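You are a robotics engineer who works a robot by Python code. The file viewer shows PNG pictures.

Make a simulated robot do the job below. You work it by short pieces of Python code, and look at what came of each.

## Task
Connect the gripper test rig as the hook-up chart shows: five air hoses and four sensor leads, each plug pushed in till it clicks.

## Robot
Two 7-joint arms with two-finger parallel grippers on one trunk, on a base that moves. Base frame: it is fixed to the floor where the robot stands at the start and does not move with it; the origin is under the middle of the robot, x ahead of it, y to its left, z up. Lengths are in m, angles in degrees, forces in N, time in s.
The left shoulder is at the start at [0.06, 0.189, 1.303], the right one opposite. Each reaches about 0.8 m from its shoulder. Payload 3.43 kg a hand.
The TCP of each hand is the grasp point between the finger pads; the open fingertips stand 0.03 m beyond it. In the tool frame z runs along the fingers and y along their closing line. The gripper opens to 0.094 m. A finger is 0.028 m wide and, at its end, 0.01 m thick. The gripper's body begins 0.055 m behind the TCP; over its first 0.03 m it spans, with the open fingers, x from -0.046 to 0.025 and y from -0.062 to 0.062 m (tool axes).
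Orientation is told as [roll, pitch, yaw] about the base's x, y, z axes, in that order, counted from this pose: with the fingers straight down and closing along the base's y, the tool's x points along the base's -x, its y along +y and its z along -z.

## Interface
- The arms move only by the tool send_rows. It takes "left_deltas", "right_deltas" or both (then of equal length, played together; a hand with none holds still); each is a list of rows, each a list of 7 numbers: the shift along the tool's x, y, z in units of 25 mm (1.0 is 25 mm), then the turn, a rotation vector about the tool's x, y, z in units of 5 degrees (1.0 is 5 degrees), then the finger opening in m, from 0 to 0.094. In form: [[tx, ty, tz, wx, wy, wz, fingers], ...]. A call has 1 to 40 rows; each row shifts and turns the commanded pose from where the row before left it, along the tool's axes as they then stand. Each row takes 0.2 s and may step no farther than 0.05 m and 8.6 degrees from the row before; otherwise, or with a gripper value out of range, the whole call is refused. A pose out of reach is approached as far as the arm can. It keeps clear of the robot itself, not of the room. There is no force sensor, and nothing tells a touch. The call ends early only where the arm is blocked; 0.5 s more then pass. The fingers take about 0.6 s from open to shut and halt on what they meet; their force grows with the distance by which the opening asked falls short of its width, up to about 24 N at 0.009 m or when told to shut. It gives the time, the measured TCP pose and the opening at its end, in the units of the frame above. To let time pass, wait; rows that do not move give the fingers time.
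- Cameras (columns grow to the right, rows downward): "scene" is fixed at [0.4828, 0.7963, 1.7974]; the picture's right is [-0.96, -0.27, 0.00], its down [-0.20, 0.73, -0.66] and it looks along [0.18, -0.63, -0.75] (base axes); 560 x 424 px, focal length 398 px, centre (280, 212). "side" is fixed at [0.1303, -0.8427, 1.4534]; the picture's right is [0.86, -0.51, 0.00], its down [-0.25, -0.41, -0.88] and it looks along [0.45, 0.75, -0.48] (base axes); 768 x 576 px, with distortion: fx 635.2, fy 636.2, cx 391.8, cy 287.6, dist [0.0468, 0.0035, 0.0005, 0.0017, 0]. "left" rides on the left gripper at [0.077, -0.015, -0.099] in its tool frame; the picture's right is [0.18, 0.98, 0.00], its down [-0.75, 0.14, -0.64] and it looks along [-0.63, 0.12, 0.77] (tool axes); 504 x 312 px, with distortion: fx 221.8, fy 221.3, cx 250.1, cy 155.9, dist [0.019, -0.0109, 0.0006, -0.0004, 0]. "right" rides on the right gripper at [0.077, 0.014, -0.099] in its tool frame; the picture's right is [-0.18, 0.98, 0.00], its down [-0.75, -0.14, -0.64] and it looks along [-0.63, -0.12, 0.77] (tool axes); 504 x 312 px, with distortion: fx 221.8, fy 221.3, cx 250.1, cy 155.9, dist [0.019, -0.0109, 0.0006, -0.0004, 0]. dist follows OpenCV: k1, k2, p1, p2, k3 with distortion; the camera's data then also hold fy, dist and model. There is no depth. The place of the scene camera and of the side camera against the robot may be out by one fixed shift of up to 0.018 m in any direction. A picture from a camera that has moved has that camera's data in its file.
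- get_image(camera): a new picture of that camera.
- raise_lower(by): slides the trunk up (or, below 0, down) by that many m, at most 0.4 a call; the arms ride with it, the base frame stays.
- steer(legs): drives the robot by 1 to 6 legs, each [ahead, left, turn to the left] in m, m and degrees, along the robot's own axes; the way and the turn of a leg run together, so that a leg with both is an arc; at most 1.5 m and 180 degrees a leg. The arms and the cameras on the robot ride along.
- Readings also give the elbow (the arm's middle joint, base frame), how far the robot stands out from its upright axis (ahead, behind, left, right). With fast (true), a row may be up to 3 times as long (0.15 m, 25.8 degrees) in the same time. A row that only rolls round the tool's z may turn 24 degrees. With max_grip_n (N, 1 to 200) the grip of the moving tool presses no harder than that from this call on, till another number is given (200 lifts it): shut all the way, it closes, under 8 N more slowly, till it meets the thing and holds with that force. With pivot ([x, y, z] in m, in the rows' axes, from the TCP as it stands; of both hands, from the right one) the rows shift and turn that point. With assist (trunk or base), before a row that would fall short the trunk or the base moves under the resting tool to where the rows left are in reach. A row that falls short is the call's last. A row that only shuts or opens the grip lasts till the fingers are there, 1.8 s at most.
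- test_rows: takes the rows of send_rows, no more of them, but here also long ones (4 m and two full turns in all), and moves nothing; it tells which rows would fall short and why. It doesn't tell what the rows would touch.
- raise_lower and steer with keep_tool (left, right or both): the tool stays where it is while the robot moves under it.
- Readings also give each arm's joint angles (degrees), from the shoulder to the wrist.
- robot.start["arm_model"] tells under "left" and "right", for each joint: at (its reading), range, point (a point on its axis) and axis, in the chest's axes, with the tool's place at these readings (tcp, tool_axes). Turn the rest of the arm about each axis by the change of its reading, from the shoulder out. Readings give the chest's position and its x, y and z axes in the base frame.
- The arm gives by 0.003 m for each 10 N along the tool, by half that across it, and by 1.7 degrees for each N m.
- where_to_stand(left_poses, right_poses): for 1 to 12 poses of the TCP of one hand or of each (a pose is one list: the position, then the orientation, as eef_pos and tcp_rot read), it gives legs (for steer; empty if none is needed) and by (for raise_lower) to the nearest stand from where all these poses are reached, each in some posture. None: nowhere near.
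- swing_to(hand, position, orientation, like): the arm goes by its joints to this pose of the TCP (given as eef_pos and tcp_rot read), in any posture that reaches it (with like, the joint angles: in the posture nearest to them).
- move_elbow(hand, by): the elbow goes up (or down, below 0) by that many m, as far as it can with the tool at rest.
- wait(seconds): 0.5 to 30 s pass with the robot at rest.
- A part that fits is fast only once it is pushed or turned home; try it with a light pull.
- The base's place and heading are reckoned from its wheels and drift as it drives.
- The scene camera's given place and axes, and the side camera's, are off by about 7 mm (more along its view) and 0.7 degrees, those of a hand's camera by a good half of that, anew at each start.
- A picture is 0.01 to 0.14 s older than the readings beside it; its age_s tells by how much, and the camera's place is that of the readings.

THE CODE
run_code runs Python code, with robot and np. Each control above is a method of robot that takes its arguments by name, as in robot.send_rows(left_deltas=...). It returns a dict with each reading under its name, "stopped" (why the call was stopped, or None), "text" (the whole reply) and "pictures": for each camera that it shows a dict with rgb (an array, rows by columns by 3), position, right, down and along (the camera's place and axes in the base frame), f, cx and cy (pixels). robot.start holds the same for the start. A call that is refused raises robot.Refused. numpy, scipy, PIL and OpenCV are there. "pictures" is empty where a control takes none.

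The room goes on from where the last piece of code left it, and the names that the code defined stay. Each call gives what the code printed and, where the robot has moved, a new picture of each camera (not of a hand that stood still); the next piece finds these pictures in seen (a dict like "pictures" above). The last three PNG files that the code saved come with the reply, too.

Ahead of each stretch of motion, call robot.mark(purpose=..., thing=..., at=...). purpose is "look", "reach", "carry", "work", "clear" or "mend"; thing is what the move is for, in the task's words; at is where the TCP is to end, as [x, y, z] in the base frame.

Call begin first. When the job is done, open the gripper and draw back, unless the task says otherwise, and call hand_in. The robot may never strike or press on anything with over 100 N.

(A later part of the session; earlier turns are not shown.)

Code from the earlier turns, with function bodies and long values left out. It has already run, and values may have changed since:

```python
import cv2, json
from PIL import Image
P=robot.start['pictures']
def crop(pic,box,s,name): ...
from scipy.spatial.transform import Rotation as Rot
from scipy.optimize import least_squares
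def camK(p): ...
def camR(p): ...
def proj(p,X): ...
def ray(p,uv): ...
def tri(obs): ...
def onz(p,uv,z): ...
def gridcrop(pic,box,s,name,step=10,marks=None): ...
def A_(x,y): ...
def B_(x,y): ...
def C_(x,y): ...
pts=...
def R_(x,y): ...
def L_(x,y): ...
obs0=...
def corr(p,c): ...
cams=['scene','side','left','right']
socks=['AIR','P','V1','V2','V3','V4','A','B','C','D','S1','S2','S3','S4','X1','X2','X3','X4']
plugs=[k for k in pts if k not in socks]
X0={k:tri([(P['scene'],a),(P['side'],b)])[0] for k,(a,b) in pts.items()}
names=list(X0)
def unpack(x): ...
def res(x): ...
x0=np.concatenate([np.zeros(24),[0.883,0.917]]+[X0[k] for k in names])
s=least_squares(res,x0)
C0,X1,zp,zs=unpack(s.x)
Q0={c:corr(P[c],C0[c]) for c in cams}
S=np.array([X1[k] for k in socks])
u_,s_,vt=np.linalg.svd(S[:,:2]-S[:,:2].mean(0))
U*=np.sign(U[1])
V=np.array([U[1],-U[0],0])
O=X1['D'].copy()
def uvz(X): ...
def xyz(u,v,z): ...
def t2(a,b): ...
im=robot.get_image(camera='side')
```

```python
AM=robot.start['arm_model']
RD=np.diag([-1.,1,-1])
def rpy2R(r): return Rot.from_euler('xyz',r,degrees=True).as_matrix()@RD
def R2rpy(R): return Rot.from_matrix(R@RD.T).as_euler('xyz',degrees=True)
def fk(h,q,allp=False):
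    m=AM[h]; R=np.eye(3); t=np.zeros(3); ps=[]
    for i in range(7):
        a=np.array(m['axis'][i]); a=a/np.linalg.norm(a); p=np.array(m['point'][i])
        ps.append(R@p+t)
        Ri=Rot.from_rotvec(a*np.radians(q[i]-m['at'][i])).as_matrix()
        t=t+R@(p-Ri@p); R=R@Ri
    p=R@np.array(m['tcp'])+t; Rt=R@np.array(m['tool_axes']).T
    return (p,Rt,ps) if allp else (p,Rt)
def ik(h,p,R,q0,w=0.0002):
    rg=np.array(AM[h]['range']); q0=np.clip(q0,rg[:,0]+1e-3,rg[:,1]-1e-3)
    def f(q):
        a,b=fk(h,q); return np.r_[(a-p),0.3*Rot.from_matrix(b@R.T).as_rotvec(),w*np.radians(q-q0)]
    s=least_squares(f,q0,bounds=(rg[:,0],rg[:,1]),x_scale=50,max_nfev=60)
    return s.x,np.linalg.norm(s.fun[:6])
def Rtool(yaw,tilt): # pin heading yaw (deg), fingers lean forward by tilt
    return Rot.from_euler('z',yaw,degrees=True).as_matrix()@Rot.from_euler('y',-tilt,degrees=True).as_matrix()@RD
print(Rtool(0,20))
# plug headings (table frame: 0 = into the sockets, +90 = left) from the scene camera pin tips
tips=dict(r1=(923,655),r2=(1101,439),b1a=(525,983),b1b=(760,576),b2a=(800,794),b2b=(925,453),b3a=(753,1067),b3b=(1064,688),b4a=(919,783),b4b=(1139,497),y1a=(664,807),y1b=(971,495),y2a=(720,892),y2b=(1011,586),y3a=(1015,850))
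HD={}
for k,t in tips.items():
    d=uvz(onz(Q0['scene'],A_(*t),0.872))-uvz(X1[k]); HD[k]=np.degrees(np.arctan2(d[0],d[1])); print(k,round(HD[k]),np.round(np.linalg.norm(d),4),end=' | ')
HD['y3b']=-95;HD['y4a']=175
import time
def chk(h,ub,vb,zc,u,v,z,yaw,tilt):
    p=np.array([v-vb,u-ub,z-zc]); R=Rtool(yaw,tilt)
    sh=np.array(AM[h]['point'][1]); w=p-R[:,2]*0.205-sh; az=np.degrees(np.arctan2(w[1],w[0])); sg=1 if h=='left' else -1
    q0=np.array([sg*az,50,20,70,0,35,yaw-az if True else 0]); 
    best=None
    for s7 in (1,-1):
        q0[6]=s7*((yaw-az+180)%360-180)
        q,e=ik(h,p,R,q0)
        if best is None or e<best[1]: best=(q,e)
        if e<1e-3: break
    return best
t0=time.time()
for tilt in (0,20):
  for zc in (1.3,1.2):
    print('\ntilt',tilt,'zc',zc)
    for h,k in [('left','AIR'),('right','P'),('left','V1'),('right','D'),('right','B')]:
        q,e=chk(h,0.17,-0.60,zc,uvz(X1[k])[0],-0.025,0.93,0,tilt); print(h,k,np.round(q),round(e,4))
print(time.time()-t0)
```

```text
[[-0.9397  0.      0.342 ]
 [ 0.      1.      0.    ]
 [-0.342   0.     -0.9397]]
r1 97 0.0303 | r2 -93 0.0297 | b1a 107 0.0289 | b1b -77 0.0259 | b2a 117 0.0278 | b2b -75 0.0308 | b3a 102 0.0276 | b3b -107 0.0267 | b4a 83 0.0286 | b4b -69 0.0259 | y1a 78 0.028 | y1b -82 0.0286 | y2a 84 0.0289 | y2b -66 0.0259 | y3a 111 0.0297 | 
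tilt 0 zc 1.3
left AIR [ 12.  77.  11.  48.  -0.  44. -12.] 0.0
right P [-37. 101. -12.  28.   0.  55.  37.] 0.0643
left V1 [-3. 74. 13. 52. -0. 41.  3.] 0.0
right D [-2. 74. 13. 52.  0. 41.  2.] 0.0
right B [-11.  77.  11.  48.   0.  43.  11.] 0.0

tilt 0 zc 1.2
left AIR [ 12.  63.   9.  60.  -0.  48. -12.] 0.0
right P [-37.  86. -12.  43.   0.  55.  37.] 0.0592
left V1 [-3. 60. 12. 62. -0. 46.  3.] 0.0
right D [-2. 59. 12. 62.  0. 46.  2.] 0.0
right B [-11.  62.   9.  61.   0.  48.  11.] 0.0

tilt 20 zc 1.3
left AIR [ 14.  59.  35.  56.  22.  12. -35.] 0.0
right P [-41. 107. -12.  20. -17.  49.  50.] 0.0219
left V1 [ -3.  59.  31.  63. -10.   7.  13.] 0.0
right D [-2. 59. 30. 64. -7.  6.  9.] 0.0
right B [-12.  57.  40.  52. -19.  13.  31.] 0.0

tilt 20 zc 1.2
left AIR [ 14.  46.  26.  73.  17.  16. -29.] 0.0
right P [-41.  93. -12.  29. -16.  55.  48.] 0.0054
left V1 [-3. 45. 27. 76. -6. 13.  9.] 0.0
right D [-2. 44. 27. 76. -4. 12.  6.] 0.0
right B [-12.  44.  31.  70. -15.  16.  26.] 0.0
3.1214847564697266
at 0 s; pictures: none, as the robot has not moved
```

```python
def pose(r,h): return np.array(r[h+'_eef_pos'],float),rpy2R(r[h+'_tcp_rot'])
cs=[]
for h in ('left','right'):
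    p,R=pose(robot.start,h); o=robot.start[h+'_opening']/2
    print(h,R.T@(P[h]['position']-p),camR(P[h])@R)
    fp=[p+R@np.array([x,y,z]) for x in(-.014,.014) for y in(-o,o,-o-.01,o+.01) for z in(0.03,)]+[p+R@np.array([.025,y,-.055]) for y in (-.04,0,.04)]
    cs.append(gridcrop(P[h],(100,70,420,210),4.3,None,20,proj(P[h],fp)))
Image.fromarray(np.vstack(cs)).save('a.png')
c1=gridcrop(P['side'],(325,295,435,385),10,'b.png',10)
# top-down maps of the bench from both fixed cameras
def ortho(p,z,ur=(-0.58,0.6),vr=(-0.46,0.16),s=0.001):
    us=np.arange(ur[1],ur[0],-s); vs=np.arange(vr[1],vr[0],-s); uu,vv=np.meshgrid(us,vs)
    X=np.array([O[0],O[1],z])+uu.reshape(-1,1)*U+vv.reshape(-1,1)*V
    m=proj(p,X).astype(np.float32).reshape(*uu.shape,2)
    im=cv2.remap(p['rgb'],m[...,0],m[...,1],cv2.INTER_CUBIC)
    for u in np.arange(-0.5,0.6,0.1):
        x=int((ur[1]-u)/s); cv2.line(im,(x,0),(x,10),(255,255,255),1); cv2.putText(im,'%.1f'%u,(x-12,22),0,.4,(255,255,255),1)
    for v in np.arange(-0.4,0.15,0.1):
        y=int((vr[1]-v)/s); cv2.line(im,(0,y),(10,y),(255,255,255),1); cv2.putText(im,'%.1f'%v,(12,y+4),0,.4,(255,255,255),1)
    return im
Image.fromarray(np.vstack([ortho(Q0['scene'],0.869),ortho(Q0['side'],0.869)])).save('c.png')
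```

```text
left [ 0.0783 -0.0151 -0.1   ] [[ 0.1848  0.9828 -0.002 ]
 [-0.7538  0.1405 -0.6419]
 [-0.6306  0.1201  0.7668]]
right [ 0.0772  0.0147 -0.0994] [[-0.1806  0.9836 -0.0001]
 [-0.7549 -0.1387 -0.6411]
 [-0.6305 -0.1157  0.7675]]
at 0 s; pictures: a.png, b.png, c.png
```

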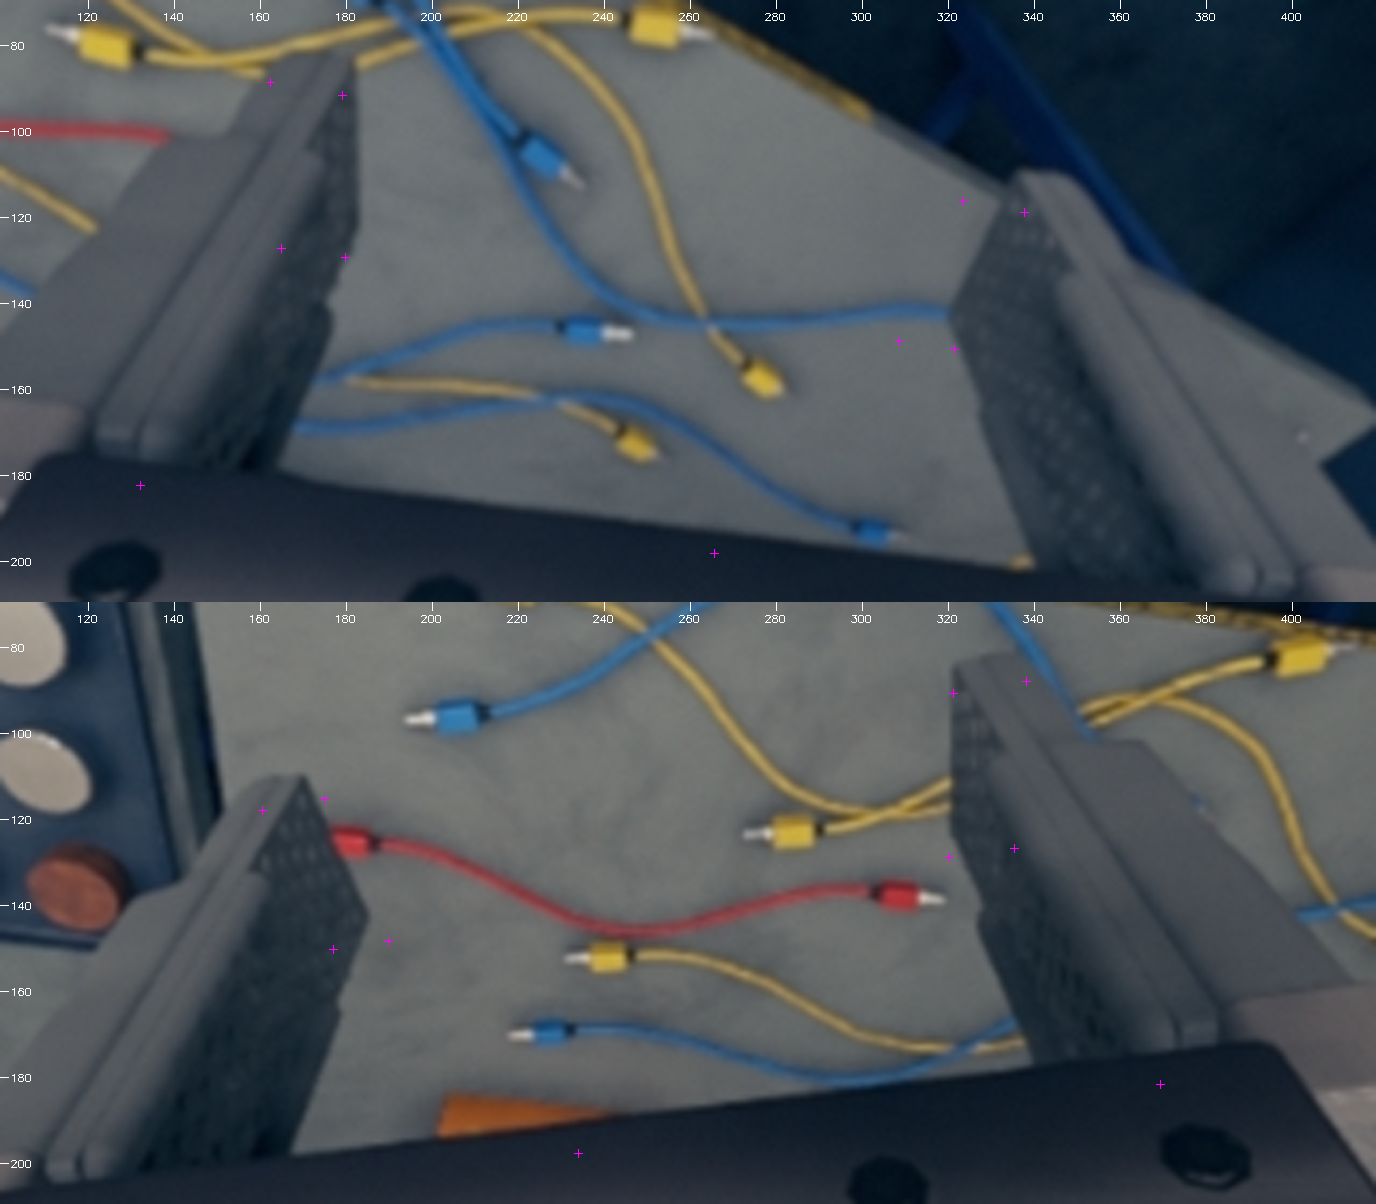

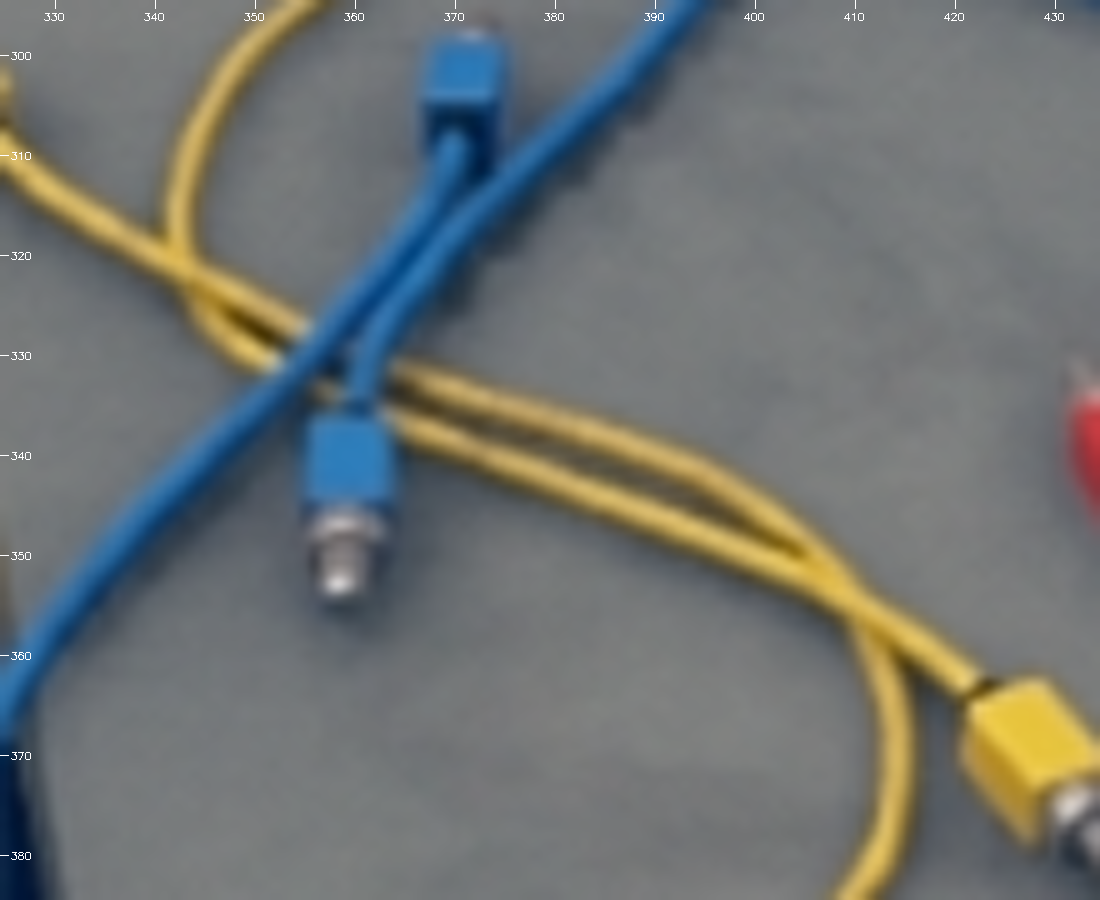

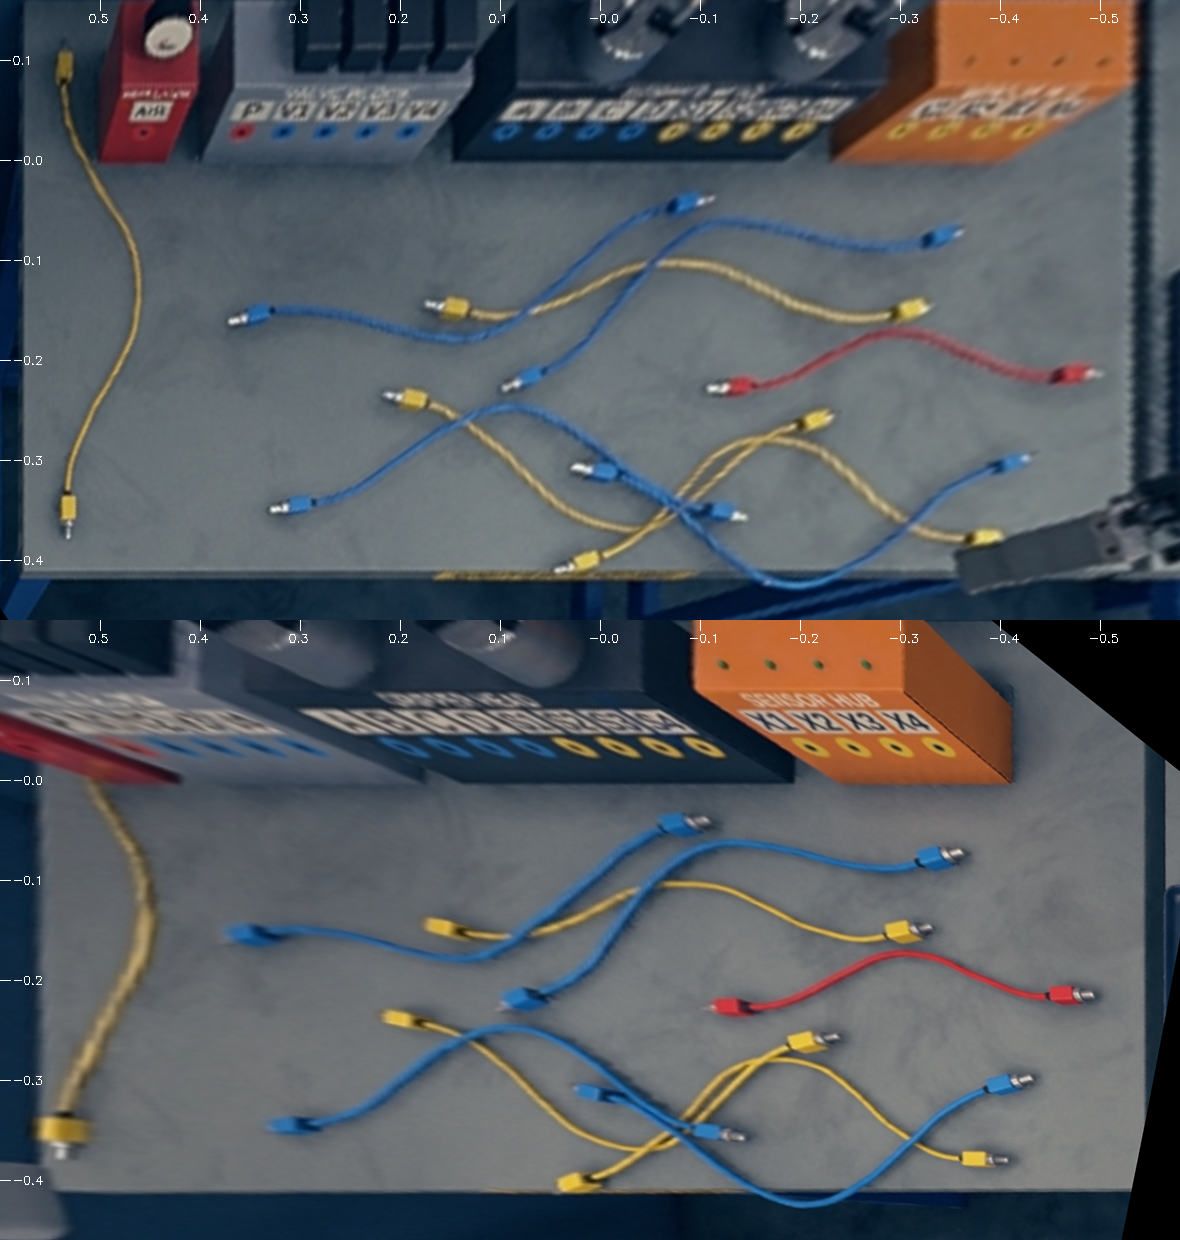

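```python
for uv in [(73,240),(50,305),(0,322),(55,170)]:
    o,v=ray(Q0['side'],uv); print(uv,[ (o+v*(y-o[1])/v[1]).round(3) for y in (-0.1,0)])
o,v=ray(Q0['scene'],(503,160)); print([(o+v*(z-o[2])/v[2]).round(3) for z in (1.1,1.15,1.2)])
def ik_an(h,p,R,j3=10.):
    # analytic-ish posture with a fixed j3 (chest frame)
    sh=np.array(AM[h]['point'][1]); w=p-R[:,2]*0.205-sh; az=np.degrees(np.arctan2(w[1],w[0])); sg=1 if h=='left' else -1
    r=np.hypot(w[0],w[1]); 
    def f(a):
        q=[sg*az,a[0],j3,a[1],0,0,0]; return fk(h,q,True)[2][5]-sh-w
    s=least_squares(f,[50,70],bounds=([-18,2],[155,147])); q=[sg*az,s.x[0],j3,s.x[1]]
    ps=fk(h,q+[0,0,0],True)[2]; d=ps[5]-ps[4]; d/=np.linalg.norm(d)
    return np.round(q),round(float(np.degrees(np.arccos(d@R[:,2])))),round(float(np.linalg.norm(s.fun)),3)
def ev(h,ub,vb,zc,u,v,z,yaw,tilt=15):
    q,j6,e=ik_an(h,np.array([v-vb,u-ub,z-zc]),Rtool(yaw,tilt)); return '%d/%d%s'%(j6,q[3],'!' if e>0.002 else '')
T={k:uvz(X1[k]) for k in X1}
for zc,vb in [(1.3,-0.63),(1.2,-0.63),(1.15,-0.63),(1.15,-0.66),(1.1,-0.66)]:
    print('\n',zc,vb)
    for ub,L in [(-0.15,['r1','r2']),(0.26,['AIR','P']),(0.04,['b1a','b1b','V1','B','b2a','b2b','V2','D','b3a','b3b','V3','A','b4a','b4b','V4','C']),(-0.08,['y2a','y2b','y3a','y3b','y1a','y1b','y4a','y1b','S1','X1','S4','X4'])]:
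        print(ub,end=': ')
        for i,k in enumerate(L):
            h=['left','right'][i%2]
            print(k,ev(h,ub,vb,zc,T[k][0],T[k][1]-(0.028 if k in socks else 0),T[k][2]+0.027,0 if k in socks else HD[k]),end=' ')
        print()
```

```text
(73, 240) [array([ 0.144, -0.1  ,  1.142]), array([0.147, 0.   , 1.102])]
(50, 305) [array([ 0.104, -0.1  ,  1.07 ]), array([0.101, 0.   , 1.02 ])]
(0, 322) [array([ 0.053, -0.1  ,  1.064]), array([0.044, 0.   , 1.013])]
(55, 170) [array([ 0.145, -0.1  ,  1.222]), array([0.148, 0.   , 1.193])]
[array([ 0.128, -0.114,  1.1  ]), array([ 0.153, -0.048,  1.15 ]), array([0.177, 0.017, 1.2  ])]

 1.3 -0.63
-0.15: r1 27/85 r2 15/98 
0.26: AIR 18/65 P 54/9! 
0.04: b1a 26/79 b1b 46/41 V1 22/61 B 35/40 b2a 31/81 b2b 30/56 V2 20/63 D 25/56 b3a 25/125 b3b 16/123 V3 19/65 A 46/22 b4a 20/96 b4b 19/108 V4 18/65 C 29/49 
-0.08: y2a 16/107 y2b 17/112 y3a 13/125 y3b 36/130 y1a 19/86 y1b 20/86 y4a 45/54 y1b 20/86 S1 25/55 X1 18/65 S4 47/21 X4 22/60 

 1.2 -0.63
-0.15: r1 33/95 r2 18/108 
0.26: AIR 24/74 P 53/28 
0.04: b1a 31/90 b1b 48/57 V1 27/70 B 38/53 b2a 37/92 b2b 33/69 V2 25/73 D 30/66 b3a 19/137 b3b 12/134 V3 25/74 A 45/42 b4a 26/106 b4b 12/119 V4 24/74 C 34/60 
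-0.08: y2a 15/118 y2b 15/122 y3a 8/137 y3b 28/143 y1a 23/97 y1b 24/96 y4a 48/67 y1b 24/96 S1 30/66 X1 24/74 S4 45/42 X4 28/69 

 1.15 -0.63
-0.15: r1 38/98 r2 21/111 
0.26: AIR 29/76 P 56/32 
0.04: b1a 35/92 b1b 51/60 V1 32/72 B 43/55 b2a 42/95 b2b 36/72 V2 30/74 D 35/67 b3a 15/140 b3b 14/138 V3 29/75 A 49/45 b4a 32/108 b4b 8/121 V4 29/76 C 38/62 
-0.08: y2a 17/121 y2b 16/125 y3a 11/141 y3b 21/147 y1a 27/99 y1b 28/99 y4a 52/71 y1b 28/99 S1 35/67 X1 29/76 S4 49/44 X4 32/71 

 1.15 -0.66
-0.15: r1 42/90 r2 25/103 
0.26: AIR 36/64 P 68/9! 
0.04: b1a 40/83 b1b 59/45 V1 39/60 B 51/38 b2a 46/87 b2b 43/60 V2 37/62 D 42/55 b3a 15/134 b3b 17/132 V3 36/64 A 62/19 b4a 35/103 b4b 8/116 V4 36/64 C 46/48 
-0.08: y2a 20/113 y2b 19/119 y3a 14/136 y3b 17/141 y1a 32/91 y1b 33/90 y4a 56/64 y1b 33/90 S1 42/54 X1 36/64 S4 63/17 X4 39/59 

 1.1 -0.66
-0.15: r1 48/91 r2 31/104 
0.26: AIR 41/64 P 73/9! 
0.04: b1a 45/84 b1b 63/46 V1 44/59 B 56/38 b2a 52/88 b2b 48/61 V2 42/62 D 47/54 b3a 20/135 b3b 24/133 V3 42/64 A 68/17 b4a 41/104 b4b 12/117 V4 41/64 C 51/48 
-0.08: y2a 25/114 y2b 24/120 y3a 23/137 y3b 15/142 y1a 37/92 y1b 38/91 y4a 61/65 y1b 38/91 S1 47/54 X1 41/64 S4 69/15 X4 44/59
at 0 s; pictures: none, as the robot has not moved
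```

```python
YAW0=np.degrees(np.arctan2(V[1],V[0]))
last=robot.start
def leg_to(ub,vb,hd=None):
    hd=YAW0 if hd is None else hd
    x,y,h=last['robot x, y, heading']; t=xyz(ub,vb,0)[:2]-np.array([x,y]); a=np.radians(h)
    d=np.array([[np.cos(a),np.sin(a)],[-np.sin(a),np.cos(a)]])@t; f=np.radians(hd-h)
    if abs(f)>1e-3:
        M=np.array([[np.sin(f),-(1-np.cos(f))],[1-np.cos(f),np.sin(f)]])/f; d=np.linalg.solve(M,d)
    return [float(d[0]),float(d[1]),float(hd-h)]
lg=leg_to(-0.15,-0.635); print(lg)
robot.mark(purpose='reach',thing='red air hose',at=[float(a) for a in X1['r1']+[0,0,0.027]])
last=robot.steer(legs=[lg]); print(last['text'])
last=robot.raise_lower(by=-0.12); print(last['text'])
print(uvz(list(last['robot x, y, heading'][:2])+[0]))
```

```text
[0.2289887790360871, 0.016246687498115888, -18.917807487046304]
time_s: 2.3
left_eef_pos: [0.6359, -0.1116, 1.2331]
left_tcp_rot: [0.1, 0.3, -18.8]
left_opening: 0.0939
left_joint angles: [-22.2, 19.5, 4.0, 105.9, 0.0, 50.7, 22.3]
left_elbow: [0.4611, 0.0415, 1.5829]
right_eef_pos: [0.4684, -0.3618, 1.249]
right_tcp_rot: [0.1, 0.2, -18.9]
right_opening: 0.0944
right_joint angles: [11.5, -2.1, 11.8, 122.5, 0.0, 48.0, -11.5]
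right_elbow: [0.2737, -0.2485, 1.6138]
trunk travel left (down, up): [-0.875, 0.115]
robot x, y, heading: [0.2295, -0.0225, -18.6]
stands out: [0.465, 0.249, 0.274, 0.307]
chest position: [0.2327, -0.0224, 1.3014]
chest axes: [[0.9468, -0.3218, -0.0024], [0.3218, 0.9468, 0.0006], [0.002, -0.0013, 1.0]]
time_s: 4.3
left_eef_pos: [0.6333, -0.1107, 1.1141]
left_tcp_rot: [0.1, 0.2, -18.8]
left_opening: 0.0939
left_joint angles: [-22.3, 19.3, 4.1, 105.9, 0.0, 50.8, 22.3]
left_elbow: [0.4575, 0.0424, 1.4656]
right_eef_pos: [0.4673, -0.3602, 1.1313]
right_tcp_rot: [0.0, 0.1, -18.9]
right_opening: 0.0944
right_joint angles: [11.5, -2.1, 11.7, 122.4, 0.0, 48.0, -11.5]
right_elbow: [0.2732, -0.247, 1.4918]
trunk travel left (down, up): [-0.755, 0.235]
robot x, y, heading: [0.2294, -0.0225, -18.6]
stands out: [0.463, 0.249, 0.274, 0.307]
chest position: [0.2314, -0.0218, 1.1837]
chest axes: [[0.9468, -0.3218, -0.0008], [0.3218, 0.9468, 0.0004], [0.0006, -0.0007, 1.0]]
[-0.149  -0.6317  0.    ]
at 4 s; pictures: scene, right, left, side
```

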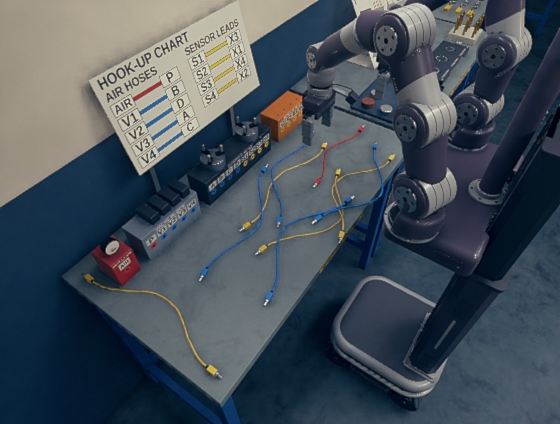

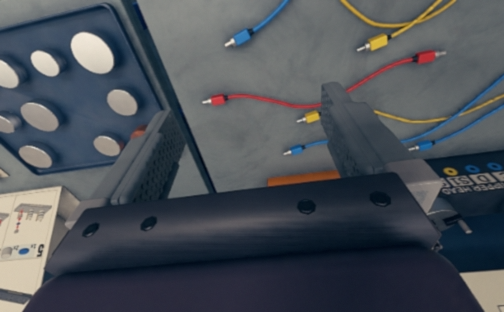

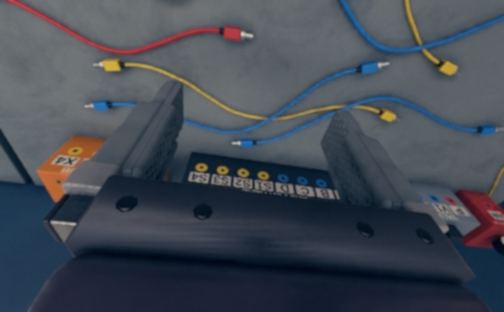

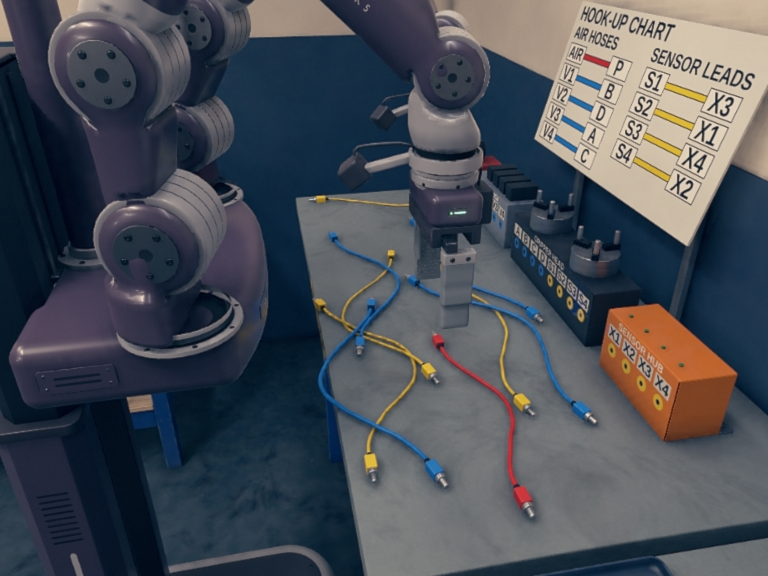

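```python
LOG=[]
def log(tag,pics=None,stand=None):
    pics=pics or seen
    LOG.append(dict(tag=tag,stand=STAND if stand is None else stand,pics={k:dict(v) for k,v in pics.items()},r={k:v for k,v in last.items() if k not in('pictures','text')}))
    return len(LOG)-1
STAND=1
LOG.append(dict(tag='start',stand=0,pics=P,r={k:v for k,v in robot.start.items() if k not in('pictures','text')}))
log('stand1')
for h in ('left','right'):
    p,R=pose(last,h); print(h,R.T@(seen[h]['position']-p),(camR(seen[h])@R).round(4).tolist())
    g=robot.get_image(camera=h); q=g['pictures'][h]; print(g['text'],q['position']-seen[h]['position'],np.abs(q['rgb'].astype(int)-seen[h]['rgb']).mean())
cs=[gridcrop(seen[h],(0,0,504,230),2.7,None,20,proj(corr(seen[h],C0[h]),list(X1.values()))) for h in ('left','right')]
Image.fromarray(np.vstack(cs)).save('a.png')
```

```text
left [ 0.0763 -0.0141 -0.0997] [[0.1838, 0.983, 0.0002], [-0.7525, 0.1408, -0.6434], [-0.6325, 0.1181, 0.7655]]
taken [0. 0. 0.] 3.975563017229684
right [ 0.0769  0.0139 -0.0999] [[-0.1818, 0.9833, -0.002], [-0.7529, -0.1406, -0.6429], [-0.6325, -0.1154, 0.7659]]
taken [0. 0. 0.] 12.712180759055759
at 4 s; pictures: a.png
```

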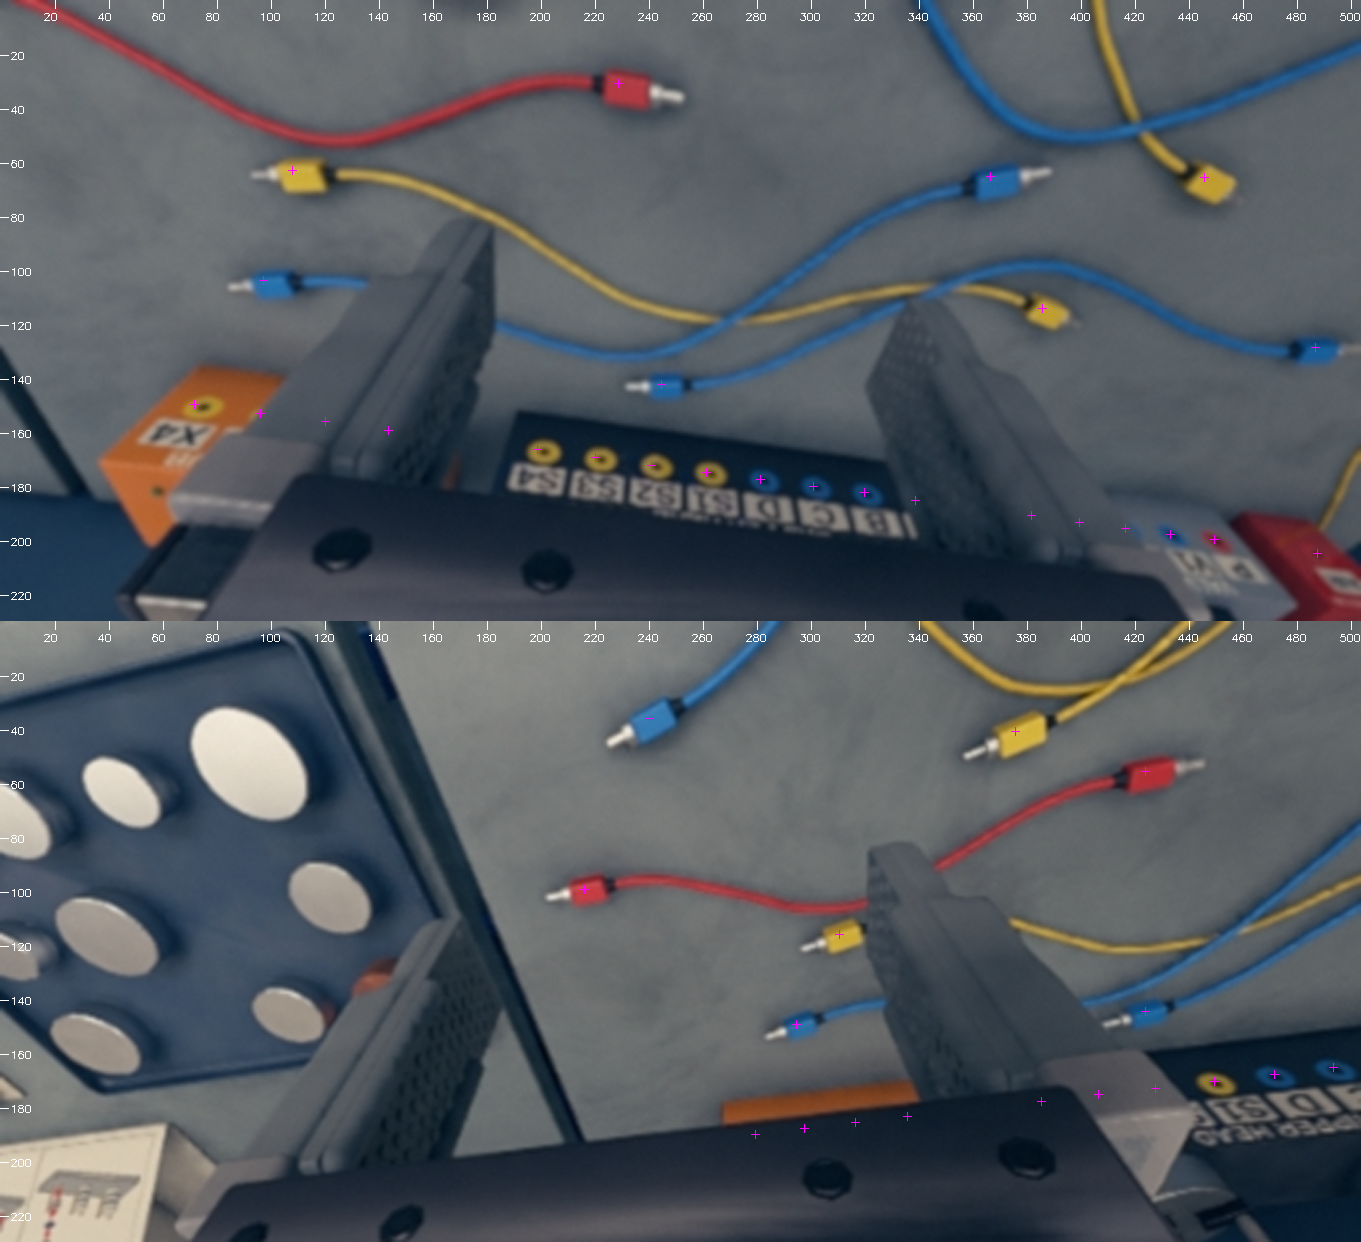

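```python
from scipy.ndimage import gaussian_filter1d
TILT=15.; GF=0.0105; GD=0.027
def dirv(yaw): a=np.radians(yaw); return np.array([np.cos(a),np.sin(a),0.])
def R6(s): # state: x,y,z,yaw,tilt,roll,opening
    return Rot.from_euler('ZYX',[s[3],-s[4],s[5]],degrees=True).as_matrix()@RD
def st_of(p,R,o):
    e=Rot.from_matrix(R@RD.T).as_euler('ZYX',degrees=True); y=(e[0]-YAW0+180)%360-180+YAW0
    return np.array([*p,y,-e[1],e[2],o])
def grip_state(c,yaw,o,tilt=None):
    return np.array([*(np.array(c)-GF*dirv(yaw)+[0,0,GD]),yaw,TILT if tilt is None else tilt,0,o])
CMD={h:st_of(*pose(last,h),0.094) for h in ('left','right')}
def meas(h): return st_of(*pose(last,h),last[h+'_opening'])
def plan(W,vmax=0.035,wmax=7.8,blend=0.12,nmin=2,ease=True):
    # W: {hand:[state,...]} equal counts; returns sampled states (start excluded)
    hs=list(W); A=np.hstack([np.array([CMD[h]]+list(W[h]),float) for h in hs])
    def cost(D):
        c=np.zeros(len(D))
        for i in range(len(hs)):
            d=D[:,7*i:7*i+7]; c=np.maximum(c,np.maximum(np.linalg.norm(d[:,:3],axis=1)/vmax,np.linalg.norm(d[:,3:6],axis=1)/wmax)); c=np.maximum(c,np.abs(d[:,6])/0.03)
        return c
    c=np.maximum(cost(np.diff(A,axis=0)),1e-3); t=np.r_[0,np.cumsum(c)]; N=600; tt=np.linspace(0,t[-1],N)
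    B=np.stack([np.interp(tt,t,A[:,j]) for j in range(A.shape[1])],1)
    if len(c)>1 and blend>0:
        sg=max(min(c.min()*0.35,blend*t[-1])/t[-1]*N,1)
        E=np.vstack([2*B[0]-B[:0:-1],B,2*B[-1]-B[-2::-1]]); B=gaussian_filter1d(E,sg,axis=0)[N-1:2*N-1]; B[0]=A[0];B[-1]=A[-1]
    s=np.r_[0,np.cumsum(cost(np.diff(B,axis=0))+1e-9)]; L=s[-1]
    n=max(nmin,int(np.ceil(L+(1.6 if ease else 0))))
    w=np.ones(n)
    if ease and n>=4: w[0]=.45;w[1]=.85 if n>5 else 1;w[-1]=.35;w[-2]=.75
    ss=np.cumsum(w)/w.sum()*L
    Z=np.stack([np.interp(ss,s,B[:,j]) for j in range(B.shape[1])],1)
    return {h:Z[:,7*i:7*i+7] for i,h in enumerate(hs)}
def rows_of(h,Z):
    p=CMD[h][:3];R=R6(CMD[h]);out=[]
    for s in Z:
        R2=R6(s); out.append([*(R.T@(s[:3]-p)/0.025),*(np.degrees(Rot.from_matrix(R.T@R2).as_rotvec())/5),float(np.clip(s[6],0,0.094))]); p=s[:3];R=R2
    return [[float(a) for a in r] for r in out]
def hand_pts(s):
    P_=[[x,y,z] for x in(-.046,-.01,.025) for y in(-.062,-.02,.02,.062) for z in(-.055,-.09,-.12)]+[[x,y,z] for x in(.07,.108) for y in (-.03,0,.03) for z in(-.09,-.128)]+[[.045*np.cos(a),.045*np.sin(a),z] for a in np.arange(0,6.2,.78) for z in(-.15,-.2,-.24)]+[[x,y,z] for x in(-.014,.014) for y in(-.03,.03) for z in (.03,-.01)]
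    return np.array(P_)@R6(s).T+s[:3]
def gap(Z):
    n=len(next(iter(Z.values()))); g=[]
    for i in range(n):
        a,b=[hand_pts(Z[h][i] if h in Z else CMD[h]) for h in('left','right')]
        g.append(np.linalg.norm(a[:,None]-b[None],axis=2).min())
    return min(g)
def test(Z):
    r=robot.test_rows(**{h+'_deltas':rows_of(h,Z[h]) for h in Z}); print('rows',len(next(iter(Z.values()))),'gap %.3f'%gap(Z),r['text'])
def send(Z,**kw):
    global last
    last=robot.send_rows(**{h+'_deltas':rows_of(h,Z[h]) for h in Z},**kw)
    for h in Z: CMD[h]=Z[h][-1].copy()
    if last['stopped']: print('STOPPED',last['stopped'],last['text'])
    show()
    return last
def show():
    for h in('left','right'):
        m=meas(h); d=m-CMD[h]
        print(h,'uvz',uvz(m[:3]),'err mm',(np.array([d[:3]@U,d[:3]@V,d[2]])*1000).round(1),'deg',d[3:6].round(2),'open',m[6],'q',last[h+'_joint angles'])
def mark(purpose,thing,s): robot.mark(purpose=purpose,thing=thing,at=[float(a) for a in s[:3]])
def up(s,dz,o=None):
    s=np.array(s,float); s[2]+=dz
    if o is not None: s[6]=o
    return s
gl=grip_state(X1['r1']+0.003*U,YAW0+95,0.04); gr=grip_state(X1['r2']+0.002*U,YAW0-93,0.04)
Z=plan({'left':[up(gl,0.055)],'right':[up(gr,0.055)]}); test(Z)
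```

```text
rows 14 gap 0.034 every row is in reach
at 4 s; pictures: scene, side
```

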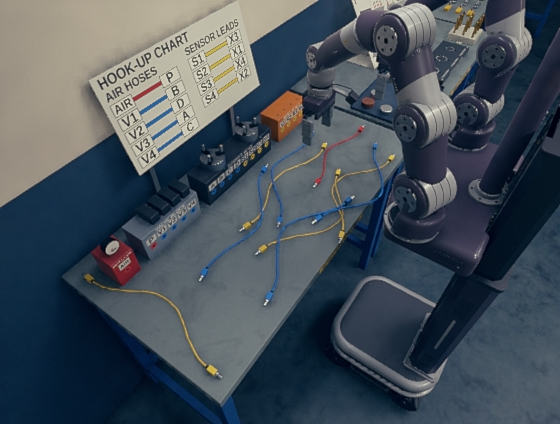

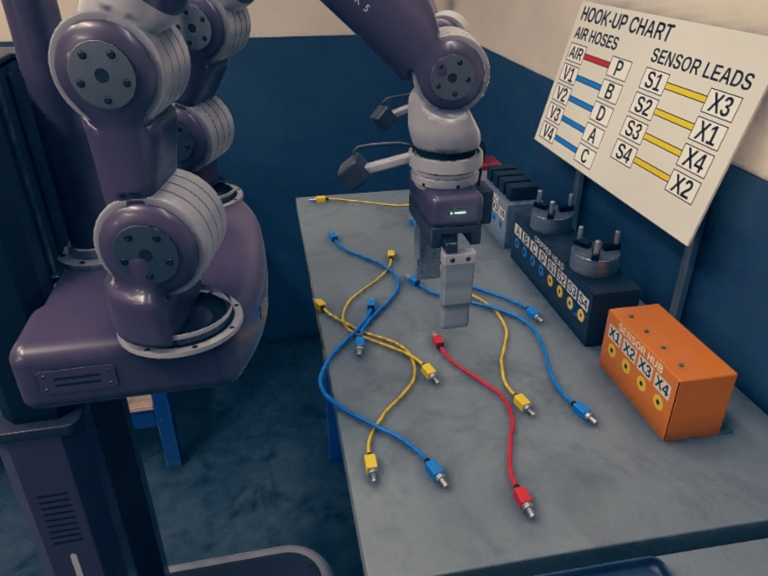

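```python
mark('reach','red air hose plugs',gl)
send(Z)
```

```text
left uvz [-0.1402 -0.2275  0.9532] err mm [ 1.5 -0.9 -0.3] deg [ 0.02 -0.2   0.1 ] open 0.0398 q [-34.0, 39.4, 15.6, 94.3, -17.5, 41.3, 143.1]
right uvz [-0.4528 -0.2141  0.9533] err mm [ 0.5  1.  -0.9] deg [-0.08  0.2  -0.  ] open 0.0398 q [10.1, 22.9, 35.4, 96.5, -34.5, 27.3, 114.4]
at 9 s; pictures: scene, right, left, side
```

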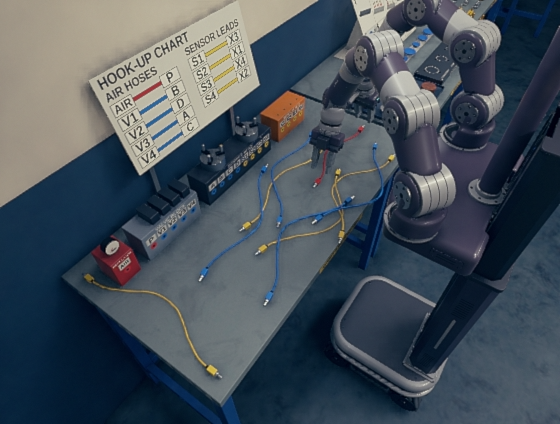

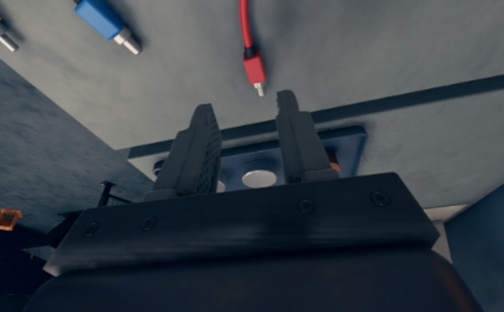

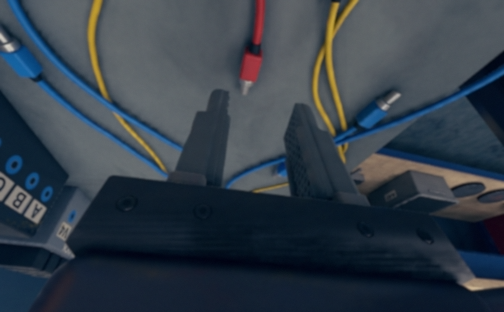

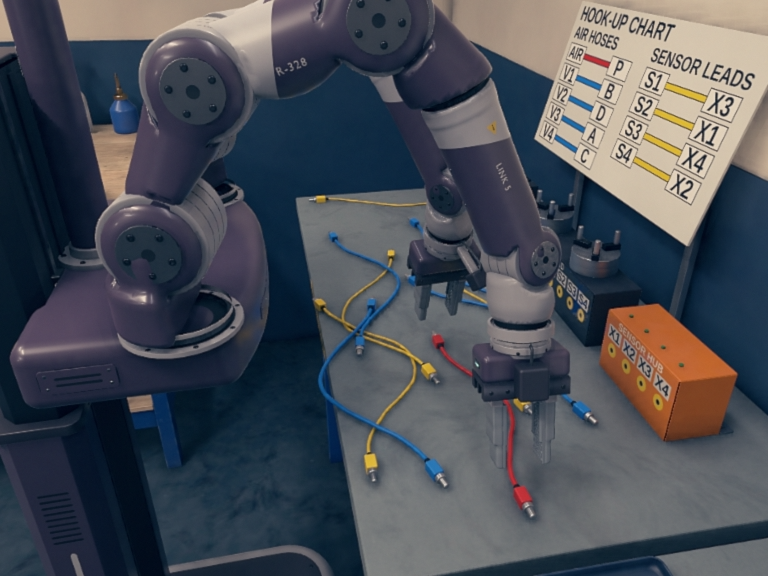

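```python
log('hover red')
for h in ('left','right'):
    p,R=pose(last,h); print(h,R.T@(seen[h]['position']-p),R6(CMD[h]).T@(seen[h]['position']-CMD[h][:3]))
Image.fromarray(np.hstack([gridcrop(seen['left'],(195,20,315,150),6,None,10),gridcrop(seen['right'],(190,20,310,150),6,None,10)])).save('a.png')
Image.fromarray(np.vstack([gridcrop(seen['left'],(0,0,504,240),2.8,None,20),gridcrop(seen['right'],(0,0,504,150),2.8,None,20)])).save('b.png')
```

```text
left [ 0.0773 -0.0137 -0.0996] [ 0.0755 -0.0131 -0.0991]
right [ 0.0767  0.0135 -0.1011] [ 0.0778  0.0146 -0.1001]
at 9 s; pictures: a.png, b.png
```

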